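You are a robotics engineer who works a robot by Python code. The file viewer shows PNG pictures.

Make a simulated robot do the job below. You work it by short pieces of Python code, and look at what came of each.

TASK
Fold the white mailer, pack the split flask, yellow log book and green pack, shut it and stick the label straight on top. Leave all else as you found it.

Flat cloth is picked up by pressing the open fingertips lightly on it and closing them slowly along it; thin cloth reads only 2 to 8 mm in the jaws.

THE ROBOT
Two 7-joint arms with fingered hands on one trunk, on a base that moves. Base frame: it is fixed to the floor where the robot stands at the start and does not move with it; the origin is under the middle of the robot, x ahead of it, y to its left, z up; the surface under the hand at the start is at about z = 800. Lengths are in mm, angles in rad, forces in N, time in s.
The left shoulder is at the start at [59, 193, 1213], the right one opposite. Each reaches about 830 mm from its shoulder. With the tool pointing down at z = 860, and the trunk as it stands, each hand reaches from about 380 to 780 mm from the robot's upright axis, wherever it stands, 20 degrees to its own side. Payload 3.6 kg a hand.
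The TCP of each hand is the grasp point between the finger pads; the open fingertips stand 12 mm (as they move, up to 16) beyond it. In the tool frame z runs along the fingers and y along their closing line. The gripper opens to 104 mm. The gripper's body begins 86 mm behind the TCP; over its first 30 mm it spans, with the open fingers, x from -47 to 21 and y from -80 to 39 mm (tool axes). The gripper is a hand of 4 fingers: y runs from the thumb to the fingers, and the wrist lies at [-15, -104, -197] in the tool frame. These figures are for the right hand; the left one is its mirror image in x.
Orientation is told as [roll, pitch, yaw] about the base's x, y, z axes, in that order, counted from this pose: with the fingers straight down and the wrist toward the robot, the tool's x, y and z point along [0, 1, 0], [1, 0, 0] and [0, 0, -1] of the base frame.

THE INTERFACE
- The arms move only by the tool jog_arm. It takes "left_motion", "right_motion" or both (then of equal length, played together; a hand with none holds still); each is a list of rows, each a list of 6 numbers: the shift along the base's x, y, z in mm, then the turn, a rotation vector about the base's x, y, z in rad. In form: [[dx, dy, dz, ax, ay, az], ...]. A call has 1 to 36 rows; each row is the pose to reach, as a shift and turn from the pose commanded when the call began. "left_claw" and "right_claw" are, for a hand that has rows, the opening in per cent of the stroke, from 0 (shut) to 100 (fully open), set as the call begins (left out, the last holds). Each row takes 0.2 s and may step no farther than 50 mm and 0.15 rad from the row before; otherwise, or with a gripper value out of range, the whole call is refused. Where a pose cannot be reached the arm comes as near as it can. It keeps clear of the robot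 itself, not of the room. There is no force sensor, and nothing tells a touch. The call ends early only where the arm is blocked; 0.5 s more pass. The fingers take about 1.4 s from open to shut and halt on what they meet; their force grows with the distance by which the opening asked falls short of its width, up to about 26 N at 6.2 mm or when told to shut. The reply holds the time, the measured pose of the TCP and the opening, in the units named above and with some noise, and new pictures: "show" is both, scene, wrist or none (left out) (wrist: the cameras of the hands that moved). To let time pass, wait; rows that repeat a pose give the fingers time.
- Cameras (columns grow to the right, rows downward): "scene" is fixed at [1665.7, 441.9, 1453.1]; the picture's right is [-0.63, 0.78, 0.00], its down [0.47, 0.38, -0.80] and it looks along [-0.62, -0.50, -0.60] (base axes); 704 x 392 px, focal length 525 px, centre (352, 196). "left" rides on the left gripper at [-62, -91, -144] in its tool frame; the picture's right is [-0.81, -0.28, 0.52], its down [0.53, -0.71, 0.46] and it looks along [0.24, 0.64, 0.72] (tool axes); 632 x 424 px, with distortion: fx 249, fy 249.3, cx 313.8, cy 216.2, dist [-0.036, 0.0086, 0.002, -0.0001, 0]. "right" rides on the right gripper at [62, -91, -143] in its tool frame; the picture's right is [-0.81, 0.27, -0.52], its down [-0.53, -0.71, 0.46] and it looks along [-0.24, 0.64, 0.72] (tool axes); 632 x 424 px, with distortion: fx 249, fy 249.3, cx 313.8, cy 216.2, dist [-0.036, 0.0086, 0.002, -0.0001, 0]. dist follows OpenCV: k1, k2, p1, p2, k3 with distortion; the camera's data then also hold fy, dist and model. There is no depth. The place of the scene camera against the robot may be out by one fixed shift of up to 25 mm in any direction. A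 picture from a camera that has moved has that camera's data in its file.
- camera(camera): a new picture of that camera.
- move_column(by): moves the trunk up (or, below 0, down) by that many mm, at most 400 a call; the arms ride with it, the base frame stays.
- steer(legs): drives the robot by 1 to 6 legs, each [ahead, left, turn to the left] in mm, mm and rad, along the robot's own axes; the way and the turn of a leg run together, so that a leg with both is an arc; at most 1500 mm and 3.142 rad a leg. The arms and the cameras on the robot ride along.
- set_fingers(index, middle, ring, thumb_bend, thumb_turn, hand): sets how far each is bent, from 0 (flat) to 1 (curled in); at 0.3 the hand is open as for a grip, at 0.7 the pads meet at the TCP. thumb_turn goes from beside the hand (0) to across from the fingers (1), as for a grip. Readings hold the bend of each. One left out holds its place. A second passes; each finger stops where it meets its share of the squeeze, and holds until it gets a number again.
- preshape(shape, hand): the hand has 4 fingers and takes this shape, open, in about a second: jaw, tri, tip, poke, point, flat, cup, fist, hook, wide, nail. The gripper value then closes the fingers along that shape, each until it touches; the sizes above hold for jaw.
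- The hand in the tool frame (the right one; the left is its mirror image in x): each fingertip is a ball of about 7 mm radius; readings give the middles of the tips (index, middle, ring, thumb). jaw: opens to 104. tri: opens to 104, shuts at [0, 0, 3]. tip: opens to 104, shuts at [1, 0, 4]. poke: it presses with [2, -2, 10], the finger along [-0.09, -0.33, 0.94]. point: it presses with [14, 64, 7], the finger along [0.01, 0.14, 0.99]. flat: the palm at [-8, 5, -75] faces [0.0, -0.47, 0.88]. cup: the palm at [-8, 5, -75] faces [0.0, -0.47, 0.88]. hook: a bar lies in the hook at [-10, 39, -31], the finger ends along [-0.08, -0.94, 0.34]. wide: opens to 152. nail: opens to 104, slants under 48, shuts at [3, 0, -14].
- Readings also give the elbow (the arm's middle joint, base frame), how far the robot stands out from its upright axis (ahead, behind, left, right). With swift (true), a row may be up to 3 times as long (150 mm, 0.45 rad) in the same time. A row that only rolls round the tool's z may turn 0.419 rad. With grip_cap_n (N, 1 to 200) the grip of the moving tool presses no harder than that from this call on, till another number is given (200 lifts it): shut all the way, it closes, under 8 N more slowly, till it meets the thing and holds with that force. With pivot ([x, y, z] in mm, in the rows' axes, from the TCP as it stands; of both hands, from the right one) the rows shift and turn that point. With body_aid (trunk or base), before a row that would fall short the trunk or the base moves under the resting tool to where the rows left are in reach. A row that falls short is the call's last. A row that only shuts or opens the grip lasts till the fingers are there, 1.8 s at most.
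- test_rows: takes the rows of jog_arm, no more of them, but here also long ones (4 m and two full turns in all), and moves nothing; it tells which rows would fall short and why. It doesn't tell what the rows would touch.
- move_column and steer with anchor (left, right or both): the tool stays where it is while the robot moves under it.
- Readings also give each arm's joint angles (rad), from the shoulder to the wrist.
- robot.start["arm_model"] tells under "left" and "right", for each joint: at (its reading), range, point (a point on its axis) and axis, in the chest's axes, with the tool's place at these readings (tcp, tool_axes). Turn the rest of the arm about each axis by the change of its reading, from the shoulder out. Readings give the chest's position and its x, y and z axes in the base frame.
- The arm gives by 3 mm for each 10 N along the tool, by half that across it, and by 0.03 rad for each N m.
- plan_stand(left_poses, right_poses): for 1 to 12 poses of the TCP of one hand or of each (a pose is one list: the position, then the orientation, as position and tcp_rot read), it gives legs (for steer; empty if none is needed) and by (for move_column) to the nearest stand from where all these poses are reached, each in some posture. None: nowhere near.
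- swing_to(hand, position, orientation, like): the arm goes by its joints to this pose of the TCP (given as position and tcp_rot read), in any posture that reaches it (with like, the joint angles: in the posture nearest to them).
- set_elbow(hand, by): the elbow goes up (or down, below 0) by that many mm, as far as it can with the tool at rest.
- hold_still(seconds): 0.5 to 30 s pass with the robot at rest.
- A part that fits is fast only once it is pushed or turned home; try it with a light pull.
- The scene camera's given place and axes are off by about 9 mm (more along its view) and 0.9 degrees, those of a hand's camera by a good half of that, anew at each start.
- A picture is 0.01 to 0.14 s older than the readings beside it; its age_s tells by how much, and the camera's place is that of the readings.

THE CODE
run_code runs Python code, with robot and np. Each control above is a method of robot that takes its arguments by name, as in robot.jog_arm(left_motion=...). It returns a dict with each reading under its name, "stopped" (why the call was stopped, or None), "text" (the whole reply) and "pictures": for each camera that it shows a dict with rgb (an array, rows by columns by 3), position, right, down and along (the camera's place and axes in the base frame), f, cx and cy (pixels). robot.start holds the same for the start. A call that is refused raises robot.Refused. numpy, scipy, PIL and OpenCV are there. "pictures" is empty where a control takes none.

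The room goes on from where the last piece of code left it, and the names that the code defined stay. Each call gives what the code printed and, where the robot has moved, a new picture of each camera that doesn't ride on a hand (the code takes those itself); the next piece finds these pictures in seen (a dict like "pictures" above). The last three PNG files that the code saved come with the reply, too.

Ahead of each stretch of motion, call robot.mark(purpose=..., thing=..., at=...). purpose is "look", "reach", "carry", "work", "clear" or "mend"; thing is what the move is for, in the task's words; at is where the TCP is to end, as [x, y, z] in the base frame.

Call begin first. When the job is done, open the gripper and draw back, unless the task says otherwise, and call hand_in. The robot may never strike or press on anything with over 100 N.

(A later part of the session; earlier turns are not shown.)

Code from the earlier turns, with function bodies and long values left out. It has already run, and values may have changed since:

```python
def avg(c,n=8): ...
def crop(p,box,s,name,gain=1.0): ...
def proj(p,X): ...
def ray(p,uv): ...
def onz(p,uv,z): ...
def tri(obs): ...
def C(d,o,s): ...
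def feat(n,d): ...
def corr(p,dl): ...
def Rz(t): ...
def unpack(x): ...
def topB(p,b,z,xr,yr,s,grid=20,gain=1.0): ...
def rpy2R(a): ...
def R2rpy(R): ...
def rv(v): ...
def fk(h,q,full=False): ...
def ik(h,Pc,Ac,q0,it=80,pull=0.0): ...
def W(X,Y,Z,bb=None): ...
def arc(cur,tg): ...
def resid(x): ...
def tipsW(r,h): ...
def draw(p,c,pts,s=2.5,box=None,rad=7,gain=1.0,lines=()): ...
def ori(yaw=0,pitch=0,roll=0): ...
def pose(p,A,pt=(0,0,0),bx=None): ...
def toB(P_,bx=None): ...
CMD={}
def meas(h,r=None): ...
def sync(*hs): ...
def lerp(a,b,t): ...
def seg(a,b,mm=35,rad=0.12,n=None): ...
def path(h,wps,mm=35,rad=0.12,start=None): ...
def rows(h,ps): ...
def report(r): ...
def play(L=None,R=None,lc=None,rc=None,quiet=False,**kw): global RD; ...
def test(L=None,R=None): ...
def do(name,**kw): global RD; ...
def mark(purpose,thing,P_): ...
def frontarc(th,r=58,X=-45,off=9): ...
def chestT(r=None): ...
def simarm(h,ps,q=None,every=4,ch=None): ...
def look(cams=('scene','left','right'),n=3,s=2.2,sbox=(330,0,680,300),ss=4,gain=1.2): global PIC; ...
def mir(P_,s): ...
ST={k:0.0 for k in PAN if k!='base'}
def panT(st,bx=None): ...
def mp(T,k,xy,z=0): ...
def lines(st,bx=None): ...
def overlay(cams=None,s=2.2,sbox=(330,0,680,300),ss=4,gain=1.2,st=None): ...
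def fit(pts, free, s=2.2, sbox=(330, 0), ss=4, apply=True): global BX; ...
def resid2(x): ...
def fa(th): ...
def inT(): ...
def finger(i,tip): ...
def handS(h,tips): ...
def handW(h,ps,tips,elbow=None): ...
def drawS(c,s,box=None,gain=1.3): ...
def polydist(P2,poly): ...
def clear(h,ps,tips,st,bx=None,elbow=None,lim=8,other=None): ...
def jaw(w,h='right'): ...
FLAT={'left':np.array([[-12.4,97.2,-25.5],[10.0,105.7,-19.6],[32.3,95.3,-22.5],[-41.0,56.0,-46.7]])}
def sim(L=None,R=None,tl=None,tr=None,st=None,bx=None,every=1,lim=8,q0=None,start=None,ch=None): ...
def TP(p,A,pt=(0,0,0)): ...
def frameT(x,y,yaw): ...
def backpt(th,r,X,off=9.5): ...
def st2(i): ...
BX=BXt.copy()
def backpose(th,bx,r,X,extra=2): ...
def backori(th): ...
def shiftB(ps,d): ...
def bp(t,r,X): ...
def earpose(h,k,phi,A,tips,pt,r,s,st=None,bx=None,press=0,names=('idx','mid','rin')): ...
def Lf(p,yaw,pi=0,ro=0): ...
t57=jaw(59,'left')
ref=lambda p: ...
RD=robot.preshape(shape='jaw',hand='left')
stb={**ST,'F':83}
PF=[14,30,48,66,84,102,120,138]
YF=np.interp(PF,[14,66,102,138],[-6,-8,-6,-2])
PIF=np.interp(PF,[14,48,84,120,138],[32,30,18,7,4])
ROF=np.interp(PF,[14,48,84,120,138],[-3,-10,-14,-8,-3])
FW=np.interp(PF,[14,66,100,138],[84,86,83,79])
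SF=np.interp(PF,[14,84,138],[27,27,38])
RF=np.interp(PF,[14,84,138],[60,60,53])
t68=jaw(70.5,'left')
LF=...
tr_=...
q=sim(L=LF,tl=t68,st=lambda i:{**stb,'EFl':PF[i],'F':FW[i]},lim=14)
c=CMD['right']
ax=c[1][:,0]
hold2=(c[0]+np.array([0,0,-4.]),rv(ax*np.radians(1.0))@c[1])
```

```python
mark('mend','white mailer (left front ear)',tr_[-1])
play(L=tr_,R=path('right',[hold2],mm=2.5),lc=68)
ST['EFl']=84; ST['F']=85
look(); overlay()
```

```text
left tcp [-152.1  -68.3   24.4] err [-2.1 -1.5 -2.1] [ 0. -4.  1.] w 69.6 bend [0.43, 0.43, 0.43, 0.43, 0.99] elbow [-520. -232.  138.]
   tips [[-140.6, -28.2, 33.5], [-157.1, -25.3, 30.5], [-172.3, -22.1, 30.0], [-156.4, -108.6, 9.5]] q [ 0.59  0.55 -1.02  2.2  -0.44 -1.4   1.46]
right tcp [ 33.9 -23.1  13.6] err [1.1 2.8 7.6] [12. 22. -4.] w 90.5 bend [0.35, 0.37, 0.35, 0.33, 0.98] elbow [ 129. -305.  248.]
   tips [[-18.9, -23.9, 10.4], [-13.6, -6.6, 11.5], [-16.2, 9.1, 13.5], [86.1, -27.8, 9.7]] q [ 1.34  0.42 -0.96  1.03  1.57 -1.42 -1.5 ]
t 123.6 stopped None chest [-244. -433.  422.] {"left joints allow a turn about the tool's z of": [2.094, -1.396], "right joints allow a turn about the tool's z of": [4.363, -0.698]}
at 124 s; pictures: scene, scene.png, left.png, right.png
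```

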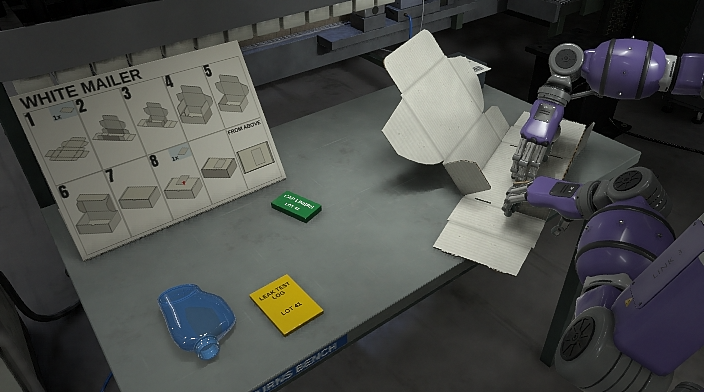

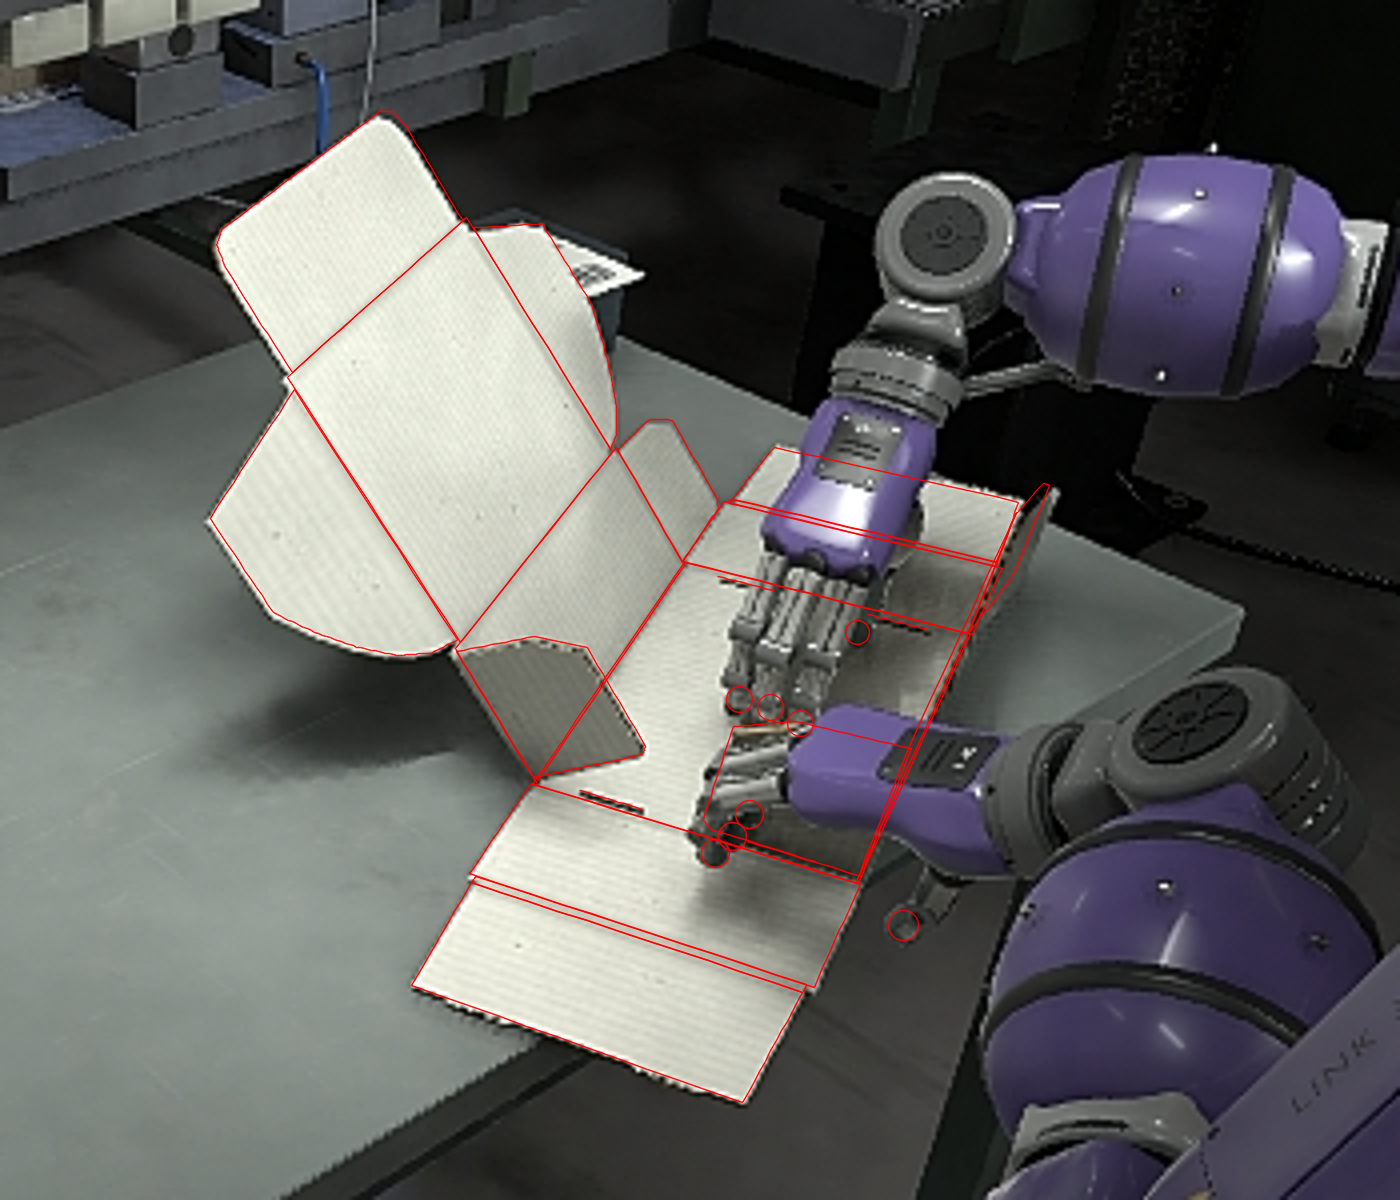

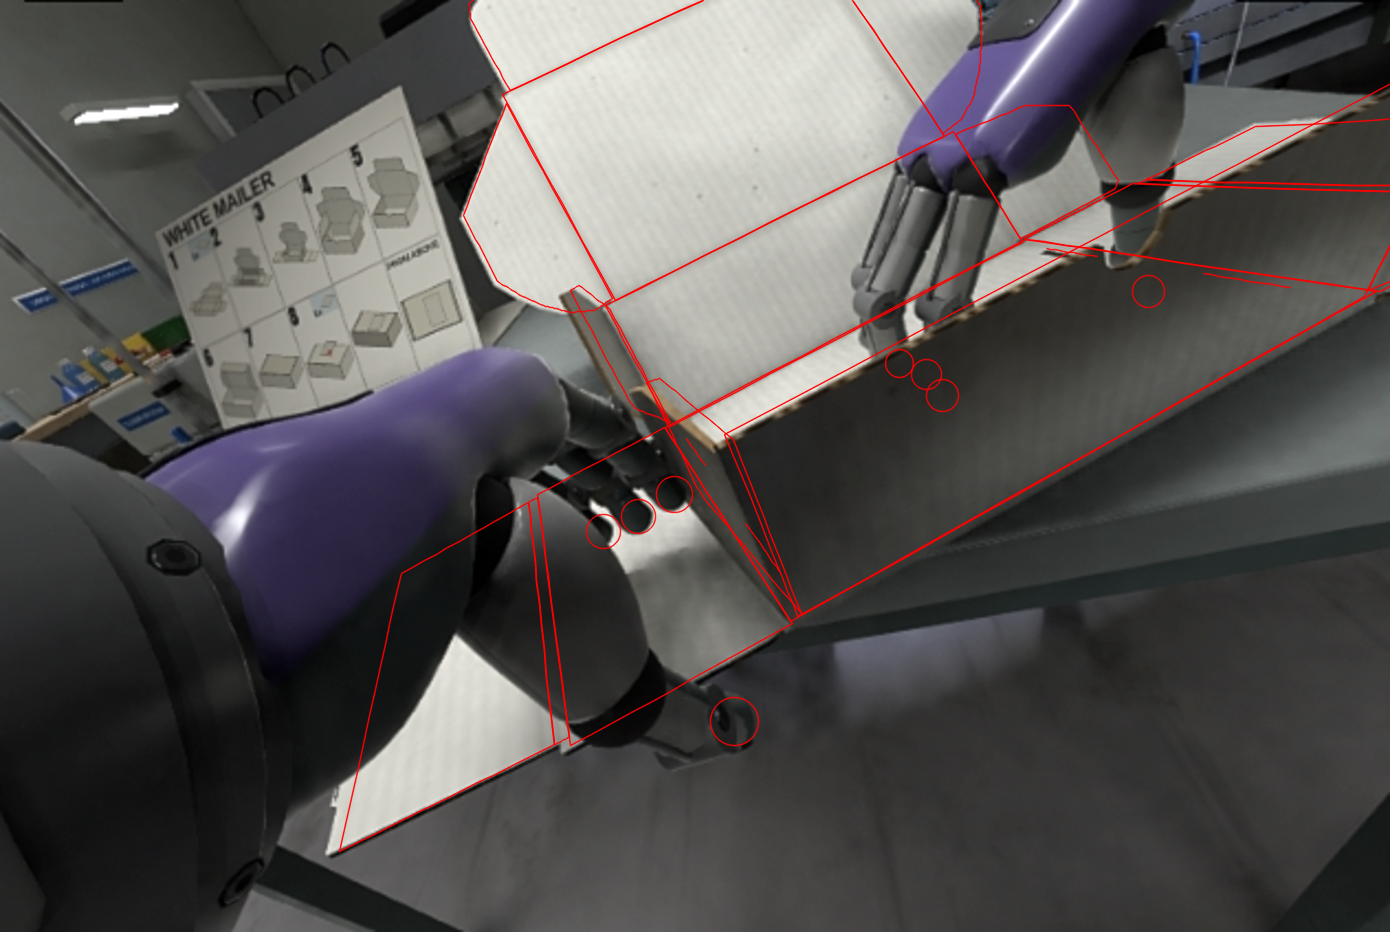

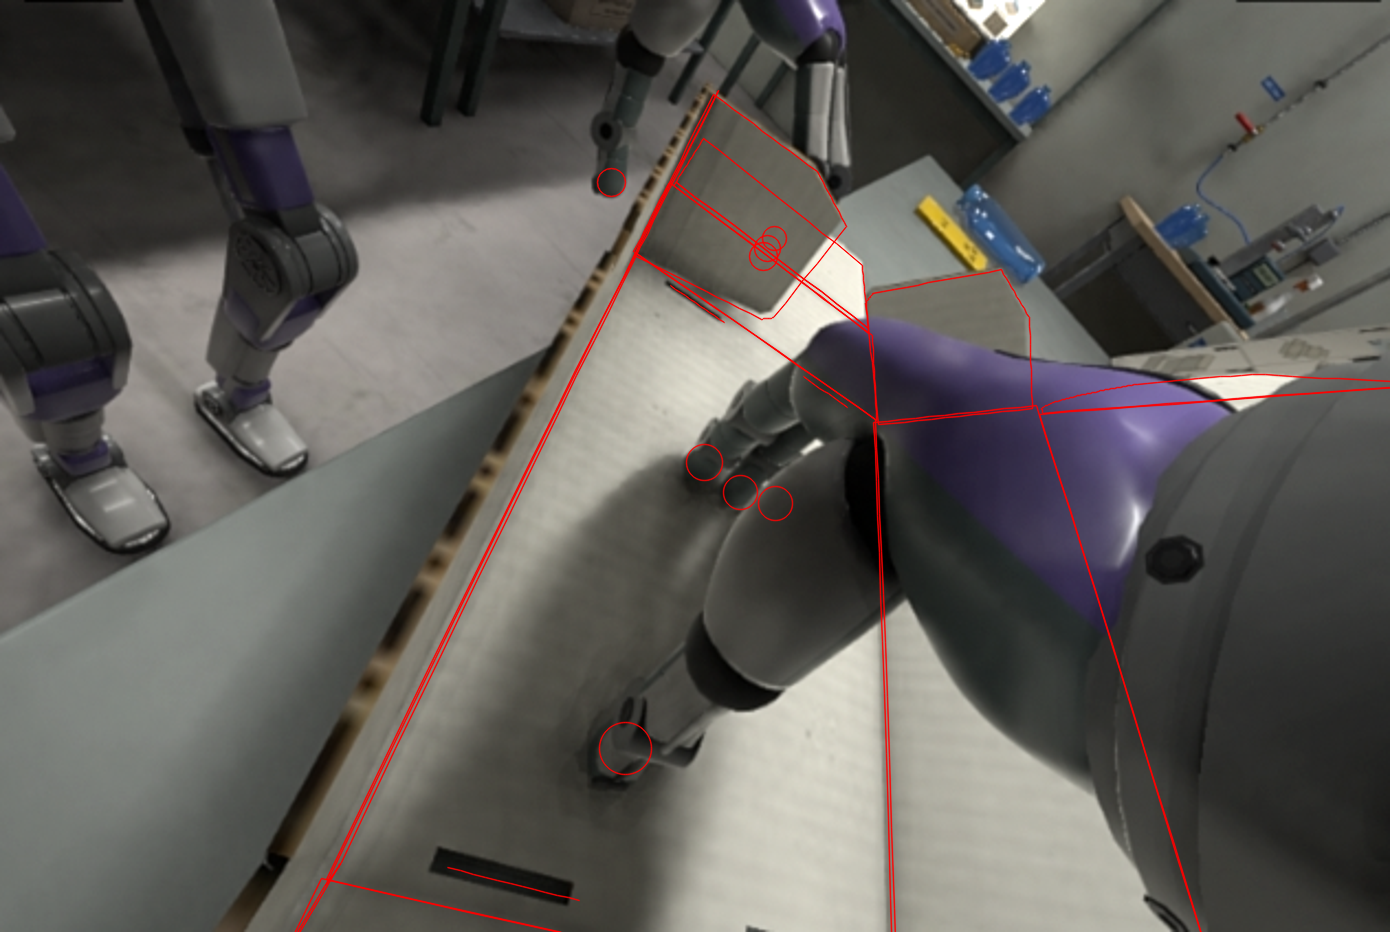

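```python
L=path('left',LF[5:],mm=42,rad=0.145)
pin=pose((-82,-81.5,48),ori(0,3,0))
mark('work','white mailer (left front ear)',pin)
play(L=L,quiet=True)
c=CMD['left']
play(L=path('left',[pin],mm=4.5,rad=0.03),lc=0)
ST['EFl']=174; ST['F']=88
look(); overlay()
```

```text
left tcp [-82.4 -83.   48.8] err [-0.4 -1.5  0.8] [ 5. -2. -1.] w 51.1 bend [0.41, 0.55, 0.56, 0.52, 1.0] elbow [-366. -208.  133.]
   tips [[-76.8, -39.1, 47.6], [-92.6, -56.8, 46.7], [-109.8, -57.3, 50.4], [-81.5, -112.6, 43.6]] q [ 0.83  0.11 -1.01  1.94 -0.31 -1.92  1.26]
right tcp [ 33.9 -23.   13.5] err [1.1 2.9 7.5] [12. 22. -4.] w 90.3 bend [0.35, 0.37, 0.35, 0.33, 0.98] elbow [ 129. -305.  248.]
   tips [[-18.8, -23.8, 10.3], [-13.6, -6.5, 11.4], [-16.2, 9.2, 13.4], [86.2, -27.7, 9.6]] q [ 1.34  0.42 -0.96  1.04  1.57 -1.42 -1.5 ]
t 126.4 stopped None chest [-244. -432.  422.] {"left joints allow a turn about the tool's z of": [4.712, -0.698]}
at 127 s; pictures: scene, scene.png, left.png, right.png
```

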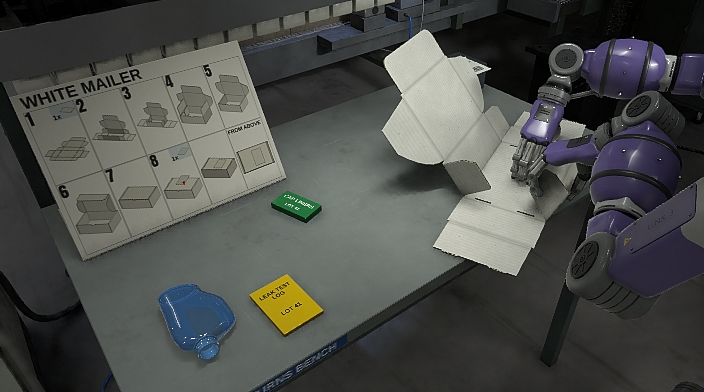

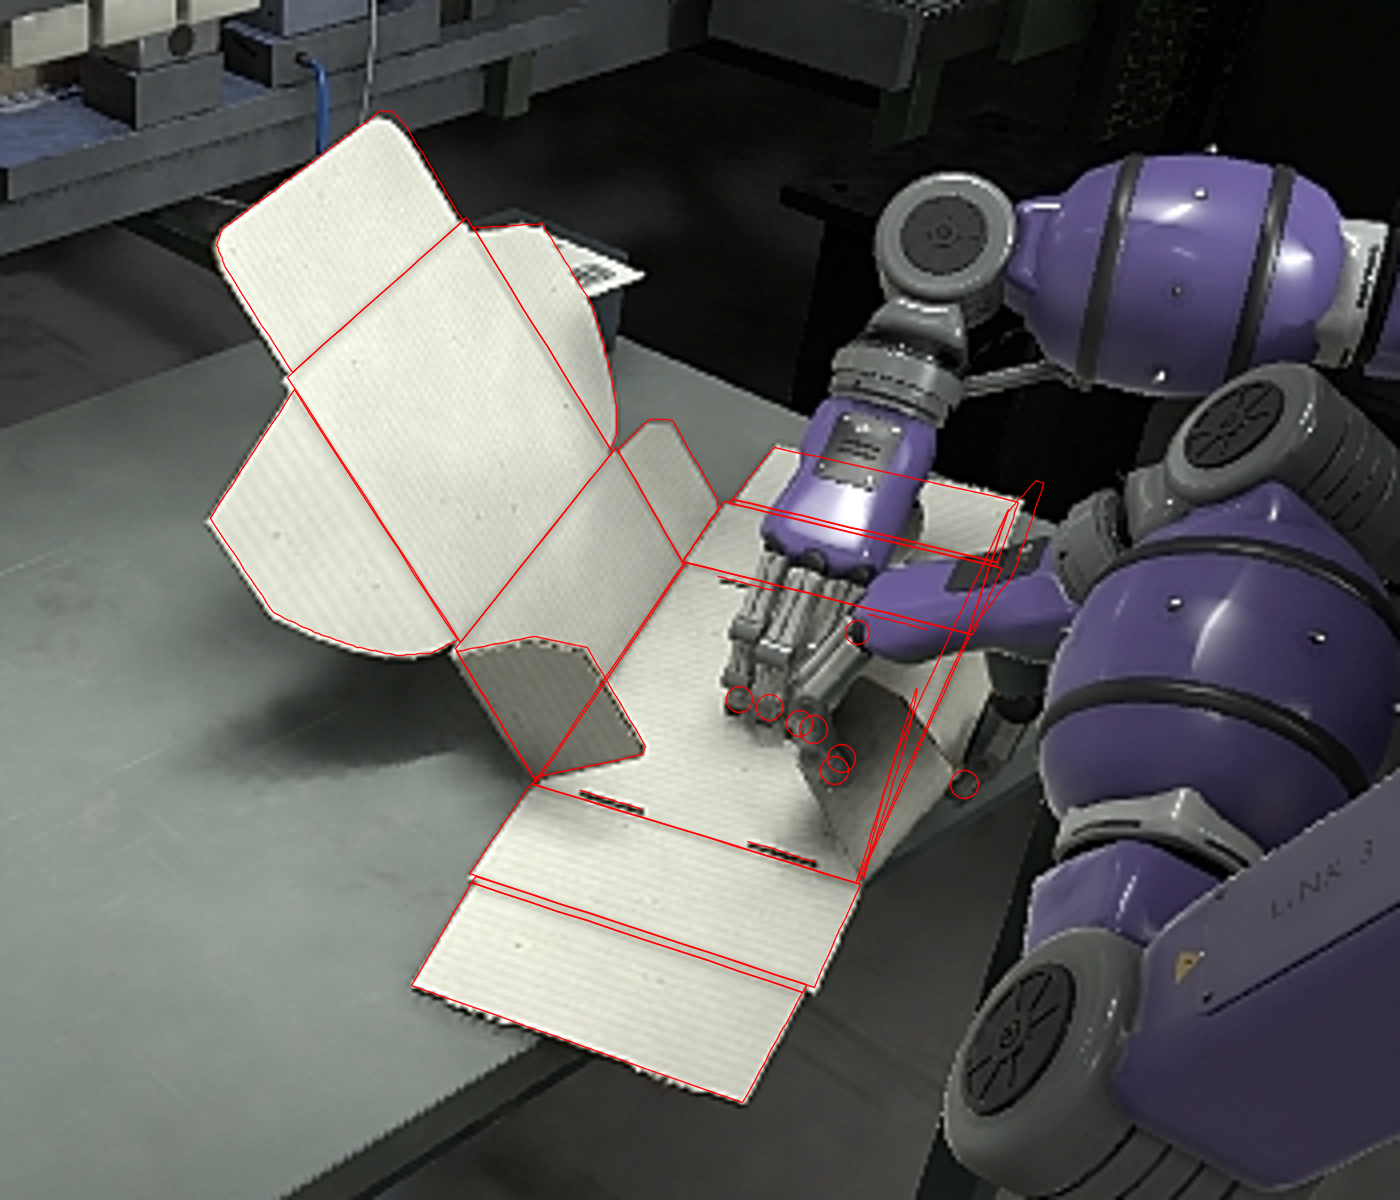

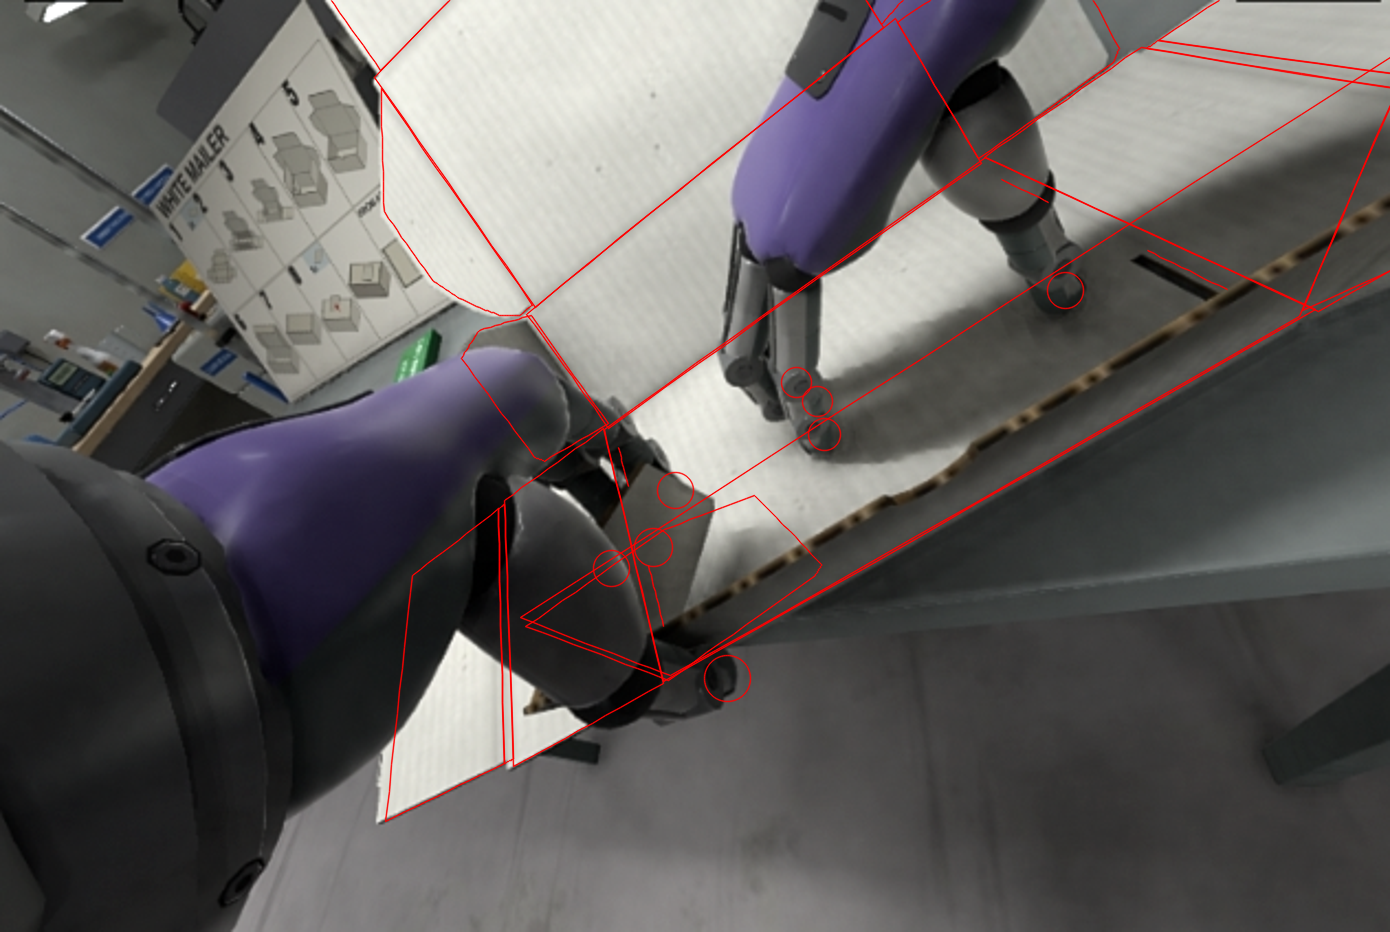

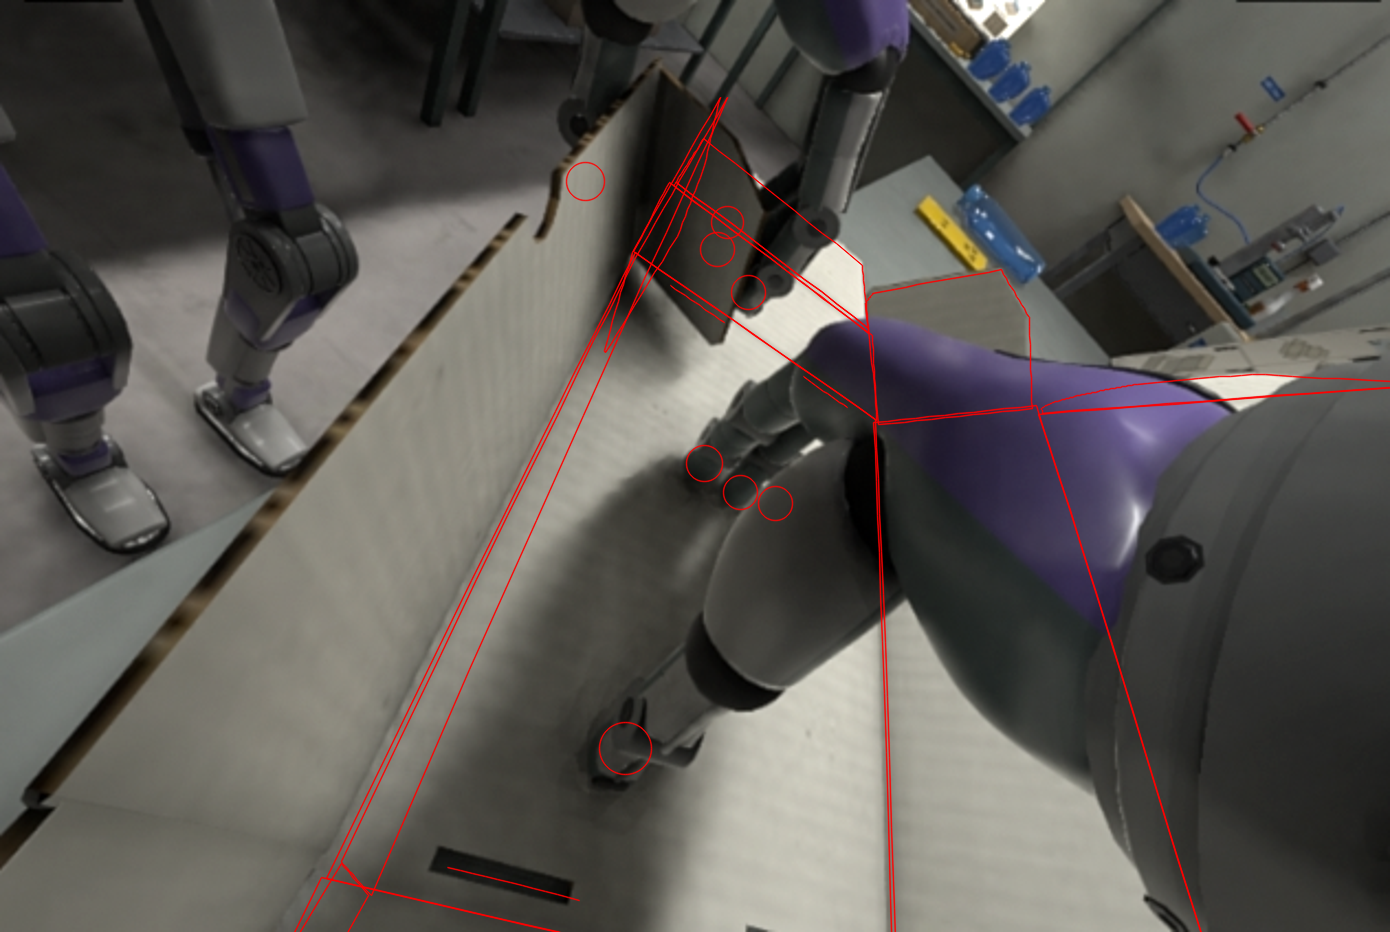

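```python
r=robot.camera(camera='right'); print(r['text'][:900])
ST['F']=68; ST['EFl']=125
fit([('right','F',(-123.2,-164.8),(658,62)),('right','F',(123.2,-164.8),(35,800)),('right','EFl',(-196,-85),(714,343)),('right','EFl',(-175.1,-159.5),(733,138)),('left','EFl',(-200.8,-146.8),(654,464)),('left','EFl',(-200.8,-89),(712,500)),('scene','F',(-123.2,-164.8),(952,762))],['F','EFl'])
overlay(['right','left'])
```

```text
taken
{'F': 67.6, 'EFl': 135.0} res [0.6 6.4 1.6 2.5 1.  3.9 3.5]
at 127 s; pictures: right.png, left.png
```

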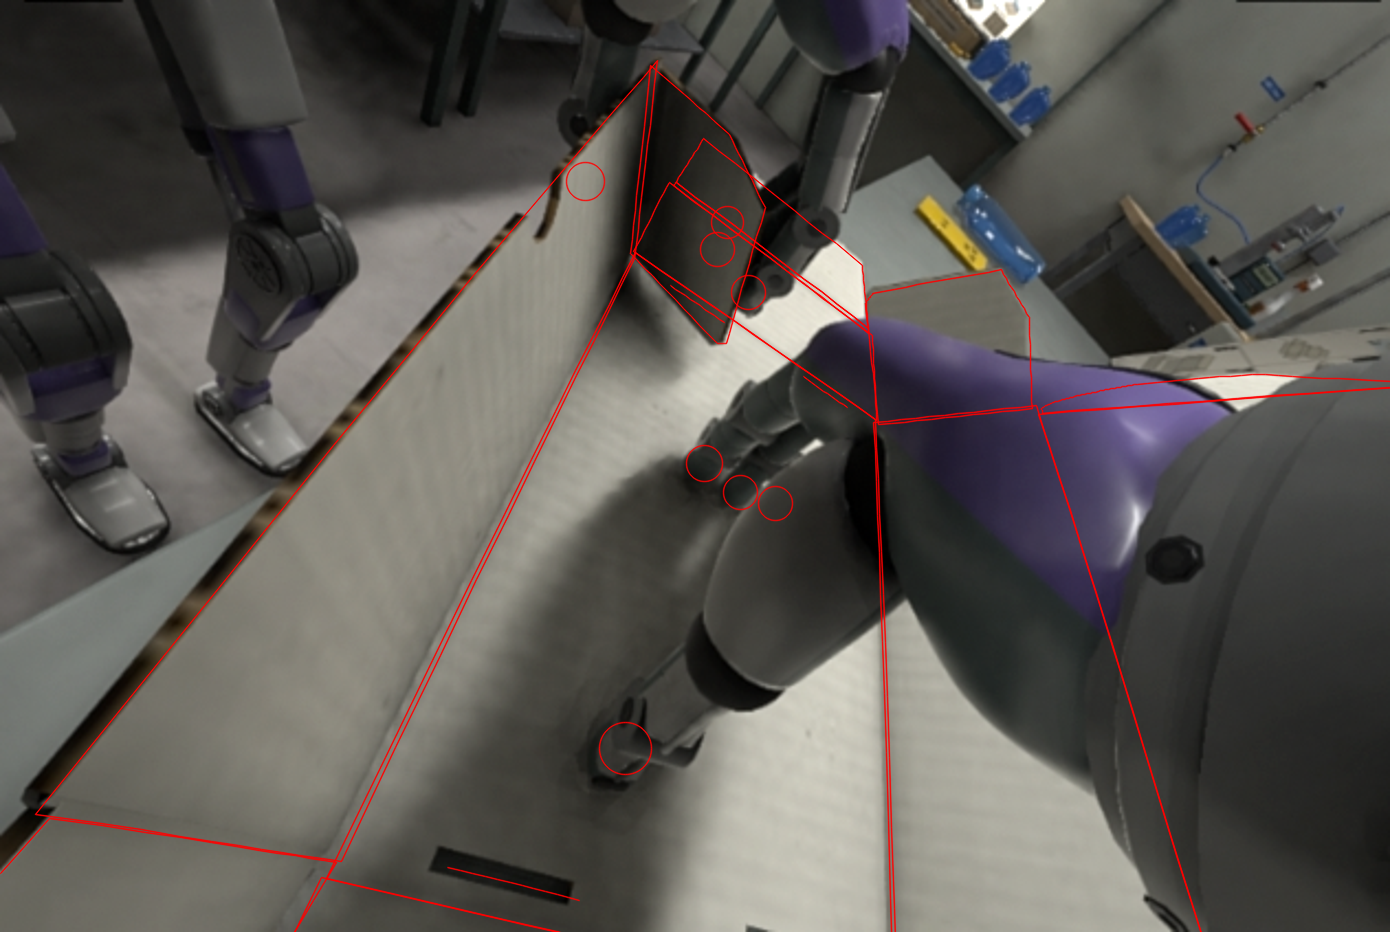

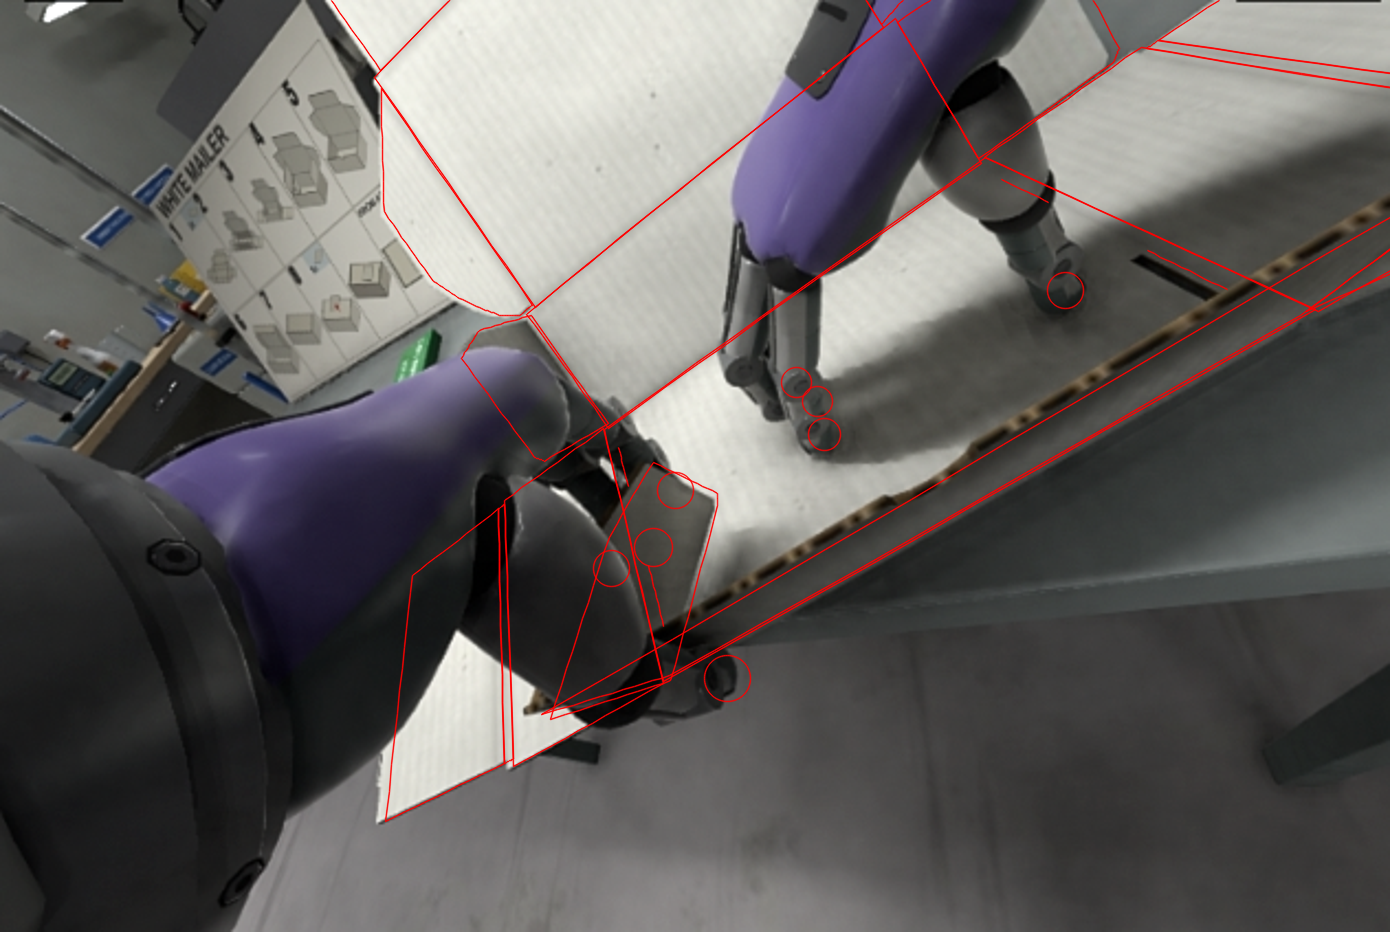

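```python
mark('work','white mailer (left front ear)',CMD['left'])
do('set_fingers',index=0.7,middle=0.7,ring=0.7,thumb_bend=0.7,hand='left')
print(RD['text'][:400])
look(['left','right']); overlay()
```

```text
left tcp [-82.3 -83.   48.3] err [-0.3 -1.5  0.3] [ 5. -2. -2.] w 15.7 bend [0.61, 0.67, 0.7, 0.68, 1.0] elbow [-367. -208.  131.]
   tips [[-75.4, -65.6, 43.9], [-94.3, -73.5, 42.5], [-110.0, -74.6, 48.8], [-83.3, -95.6, 43.7]] q [ 0.83  0.11 -1.01  1.94 -0.3  -1.92  1.26]
right tcp [ 33.9 -23.1  13.6] err [1.1 2.8 7.6] [12. 22. -4.] w 90.3 bend [0.35, 0.37, 0.35, 0.33, 0.98] elbow [ 129. -305.  248.]
   tips [[-18.9, -23.9, 10.4], [-13.6, -6.6, 11.5], [-16.2, 9.1, 13.5], [86.1, -27.8, 9.7]] q [ 1.34  0.42 -0.96  1.04  1.57 -1.42 -1.5 ]
t 128.5 stopped None chest [-244. -432.  422.] {}
time: 128.5
left_position: [805.2, 226.1, 848.3]
left_tcp_rot: [-0.002, -0.057, -1.422]
left_gripper_width: 15.7
left_shape: fingers
left_bend: [0.61, 0.67, 0.7, 0.68, 1.0]
left_fingertips: [[-6.9, 17.1, 5.4], [12.0, 9.1, 6.3], [27.7, 8.4, -0.1], [1.0, -12.8, 3.9]]
left_joint angles: [0.829, 0.108, -1.007, 1.941, -0.305, -1.92, 1.257]
left_elbow: [1067.4, 392.5, 931.2]
right_position: [699.3, 149.
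at 129 s; pictures: scene, left.png, right.png
```

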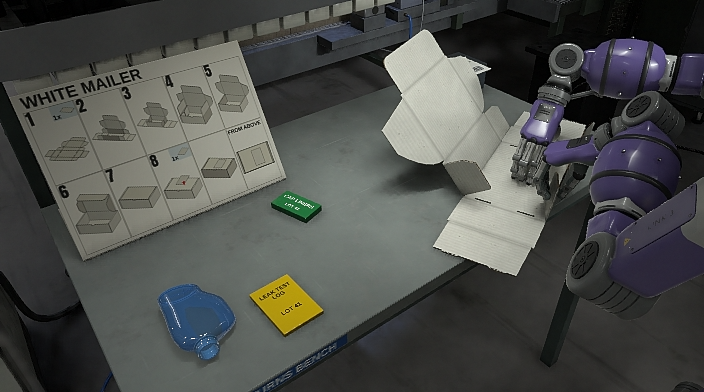

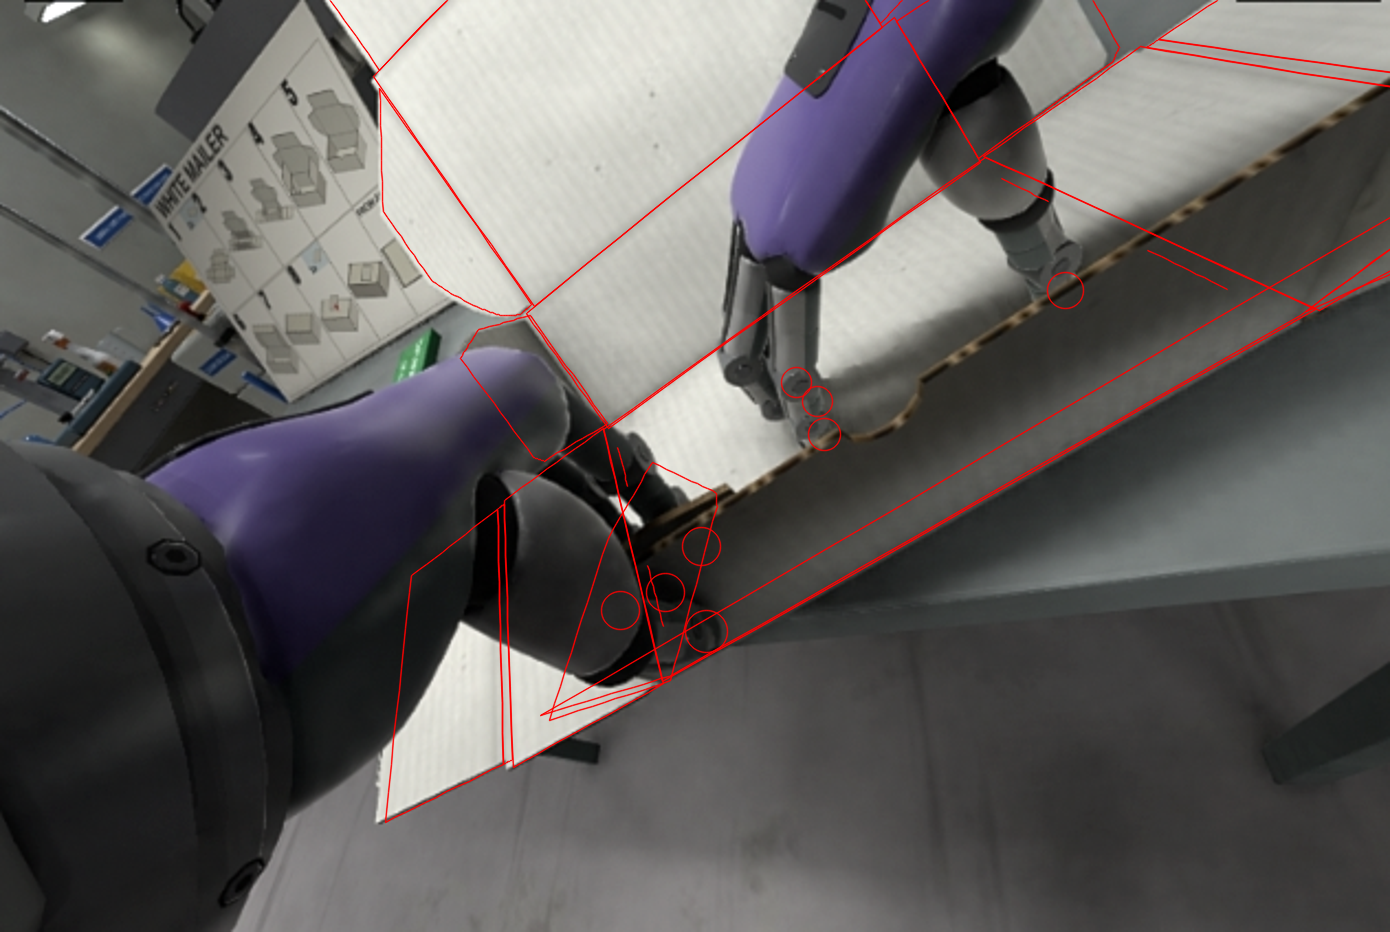

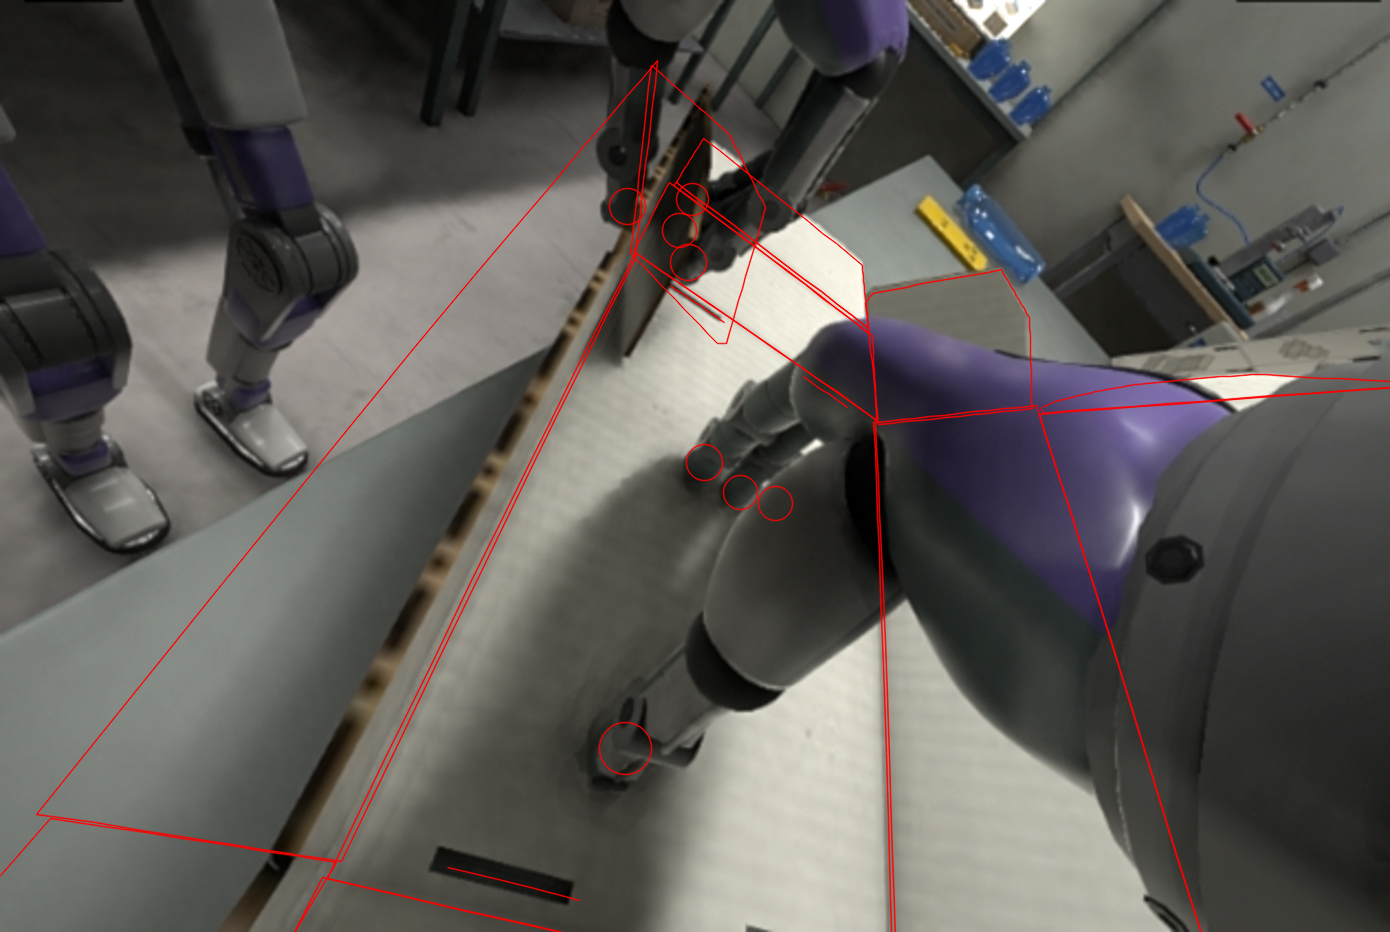

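```python
ST['F']=85; ST['EFl']=170
def rigid(ps,b0,b1):
    D=Rz(b1[3]-b0[3]); return (D@(ps[0]-b0[:3])+b1[:3],D@ps[1])
BN=frameT(-5,-75,0)
print(BX,BN)
n=7
ss_=np.linspace(0,1,n+1)[1:]; ss_=0.5*ss_+0.5*(3*ss_**2-2*ss_**3)
Bs=[BX+(BN-BX)*s for s in ss_]
R0_=(CMD['right'][0]+np.array([0,0,6.]),CMD['right'][1])
Lm=[CMD['left']]+[rigid(pose((-82,-81.5,48),ori(0,3+9*s,0)),BX,b) for s,b in zip(ss_,Bs)]
Rm=[R0_]+[rigid(R0_,BX,b) for b in Bs]
test(L=Lm,R=Rm)
q=sim(L=Lm,R=Rm,st=ST,bx=lambda i:([BX]+Bs)[i],lim=5)
```

```text
[736.26 131.69 800.     3.29] [805.85 187.18 800.     2.89]
test: every row is in reach
left fingertips at the last pose, as now bent (base frame): [[896.0, 231.0, 845.0], [916.0, 234.0, 843.0], [932.0, 232.0, 849.0], [911.0, 258.0, 840.0]]
right fingertips at the last pose, as now bent (base frame): [[831.0, 209.0, 807.0], [823.0, 192.0, 808.0], [821.0, 177.0, 810.0], [730.0, 238.0, 810.0]]
0  L q4=1.9 q6=-1.9 {F: th5:-0o, EFl: mid6:-0o} R q4=1.1 q6=-1.4 {base: th6:-4i, table: th6:-1}
1  L q4=2.0 q6=-1.9 {F: th5:-0o, EFl: mid6:0o} R q4=1.1 q6=-1.4 {base: th6:-4i, table: th6:-1}
2  L q4=2.1 q6=-1.9 {F: th5:-1o, EFl: mid6:0o} R q4=1.3 q6=-1.3 {base: th6:-4i, table: th6:-1}
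3  L q4=2.1 q6=-1.8 {F: th5:-1o, EFl: mid6:0o} R q4=1.4 q6=-1.3 {base: th6:-4i, table: th6:-1}
4  L q4=2.2 q6=-1.8 {F: th5:-1o, EFl: mid6:0o} R q4=1.5 q6=-1.2 {base: th6:-4i, table: th6:-1}
5  L q4=2.3 q6=-1.7 {F: th5:-1o, EFl: mid6:1o} R q4=1.6 q6=-1.2 {base: th6:-4i, table: th6:-1}
6  L q4=2.3 q6=-1.6 {F: th5:-1o, EFl: mid6:1o} R q4=1.7 q6=-1.1 {base: th6:-4i, table: th6:-1}
7  L q4=2.4 q6=-1.5 {F: th6:-1o, EFl: mid6:1o} R q4=1.7 q6=-1.1 {base: th6:-4i, table: th6:-1}
at 129 s; pictures: scene
```

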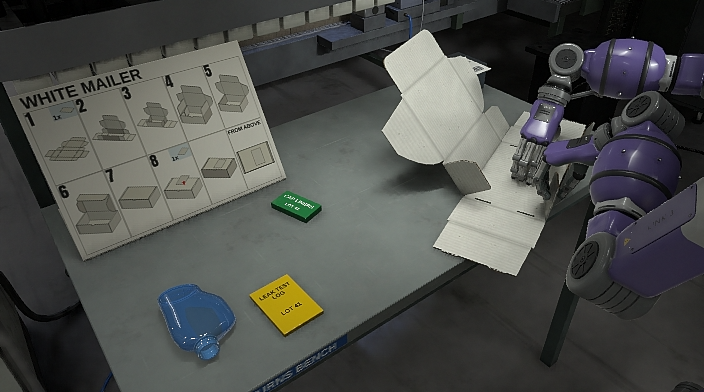

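```python
stn={**ST,'F':83,'EFl':90}
t55=jaw(57,'left')
# left: release, then to the base hold
relL=[pose((-92,-60,47),ori(0,10,0),bx=BN),pose((-108,-55,47),ori(-3,10,0),bx=BN),pose((-135,-52,50),ori(-12,10,0),bx=BN),pose((-150,-25,85),ori(-30,10,0),bx=BN),pose((-120,0,112),ori(-50,5,0),bx=BN),pose((-65,8,100),ori(-68,0,0),bx=BN),pose((-45,10,8),ori(-72,0,0),bx=BN)]
test(L=Lm+path('left',relL,start=Lm[-1],mm=45,rad=0.15))
tR68=jaw(70.5)
PFr=[-7,14,30,48,66,84,102,120,138]
def frontR(bx,st):
    out=[]
    for p in PFr:
        y=np.interp(p,[14,66,102,138],[6,8,6,2]); pi_=np.interp(p,[14,48,84,120,138],[30,28,16,7,4]); ro=np.interp(p,[14,48,84,120,138],[3,10,14,8,3])
        out.append(earpose('right','EFr',p,ori(y,pi_,ro),tR68,tR68[0],np.interp(p,[14,84,138],[60,60,53]),np.interp(p,[14,84,138],[27,27,38]),{**st,'F':np.interp(p,[14,66,100,138],[84,85,82,72])},bx))
    return out
RF_=frontR(BN,stn)
preR=[pose((60,-10,100),ori(70,0,0),bx=BN),pose((130,-50,118),ori(45,10,0),bx=BN),pose((185,-130,112),ori(20,22,0),bx=BN),pose((200,-152,50),ori(8,30,0),bx=BN)]
test(R=Rm+path('right',preR+RF_,start=Rm[-1],mm=45,rad=0.15))
# right back ear with the flat hand / jaw
FR=FLAT['right']
for yw,pi_,ro in ((75,20,30),(60,25,30),(85,20,30)):
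    ps=earpose('right','EBr',0,ori(yw,pi_,ro),FR,FR[0],62,48,stn,BN)
    print(yw,toB(FR@ps[1].T+ps[0],BN).round(0).tolist()); sim(R=[ps],tr=FR,st=stn,bx=BN,lim=10)
# left flap start and roll
for P_,A_ in (((-255,-85,-52),ori(-35,75)),((-180,-30,75),ori(-70,60)),((-115,0,92),ori(-90,52)),((-118,0,45),ori(-90,0))):
    sim(L=[pose(P_,A_,bx=BN)],tl=t55,st=stn,bx=BN,lim=-5)
```

```text
test: every row is in reach
left fingertips at the last pose, as now bent (base frame): [[831.0, 172.0, 801.0], [840.0, 154.0, 801.0], [842.0, 138.0, 807.0], [861.0, 166.0, 803.0]]
test: right hand would fall short: row 18, 19, 20, 21 (row 18: joint 4 at its end (1 is at the shoulder); short by 24.0 mm and 0.122 rad; another posture of the arm reaches the last pose; with body_aid the robot looks for a place from which the rows are in reach)
right fingertips at the last pose, as now bent (base frame): [[730.0, 252.0, 853.0], [713.0, 258.0, 853.0], [698.0, 258.0, 854.0], [747.0, 356.0, 846.0]]
75 [[185.0, 119.0, 33.0], [176.0, 138.0, 21.0], [188.0, 156.0, 9.0], [230.0, 92.0, 50.0]]
0  R IK79 q4=0.4 q6=-1.7 {EBr: idx4:-0o, table: ring6:2}
60 [[185.0, 121.0, 32.0], [181.0, 143.0, 20.0], [196.0, 158.0, 8.0], [222.0, 83.0, 44.0]]
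0  R IK48 q4=0.4 q6=-1.5 {EBr: idx4:-0o, table: ring6:1}
85 [[185.0, 118.0, 34.0], [173.0, 136.0, 22.0], [182.0, 156.0, 10.0], [234.0, 100.0, 51.0]]
0  R IK103 q4=0.4 q6=-1.8 {EBr: idx6:-0o, table: ring6:2}
0  L IK20 q4=1.0 q6=-2.0 {Il: ring3:-8o}
0  L q4=1.4 q6=1.2 {}
0  L q4=1.2 q6=1.2 {}
0  L q4=1.6 q6=-1.1 {}
at 129 s; pictures: scene
```

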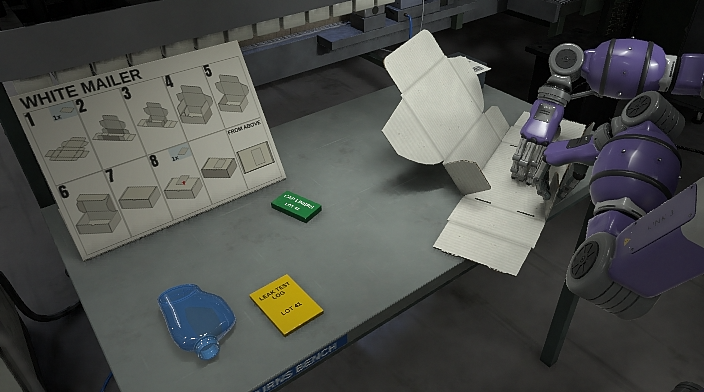

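```python
c_,A_=chestT()
for h in ('left','right'):
    P_,_,pts,_=fk(h,np.array(RD[h+'_joint angles']),True); W_=pts@A_.T+c_
    print(h,'shoulder',toB(W_[1],BN).round(0),'upper',np.linalg.norm(W_[3]-W_[1]).round(0),'fore',np.linalg.norm(W_[5]-W_[3]).round(0))
holdL=pose((-45,10,8),ori(-72,0,0),bx=BN)
base_=Lm+path('left',relL,start=Lm[-1],mm=60,rad=0.2)
for yw,pi_ in ((-35,75),(-35,60),(-55,65),(-70,65),(-20,60)):
    A=ori(yw,pi_); st_=pose((-258,-52,-14),A,t55[2],bx=BN)
    way=[pose((-80,0,110),ori(-72,10),bx=BN),pose((-220,-50,105),ori(-65,35),bx=BN),shiftB(st_,(-50,-60,50)),st_,pose((-180,-30,75),ori(-70,60),bx=BN),pose((-115,0,92),ori(-90,52),bx=BN),pose((-118,0,45),ori(-90,0),bx=BN)]
    print(yw,pi_,toB(st_[0],BN).round(0)); print(robot.test_rows(left_motion=rows('left',[Lm[4],Lm[-1]]+relL+way))['text'].split('\n')[0])
```

```text
left shoulder [-196. -403.  414.] upper 313.0 fore 289.0
right shoulder [ 189. -404.  414.] upper 313.0 fore 289.0
-35 75 [-243.  -77.  -49.]
every row is in reach
-35 60 [-248.  -84.  -44.]
every row is in reach
-55 65 [-257.  -84.  -46.]
every row is in reach
-70 65 [-265.  -83.  -46.]
left hand would fall short: row 13 (row 13: joint 6 at its end (1 is at the shoulder); short by 7.0 mm and 0.0 rad; another posture of the arm reaches the last pose; with body_aid the robot looks for a place from which the rows are in reach)
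-20 60 [-240.  -80.  -44.]
every row is in reach
at 129 s; pictures: scene
```

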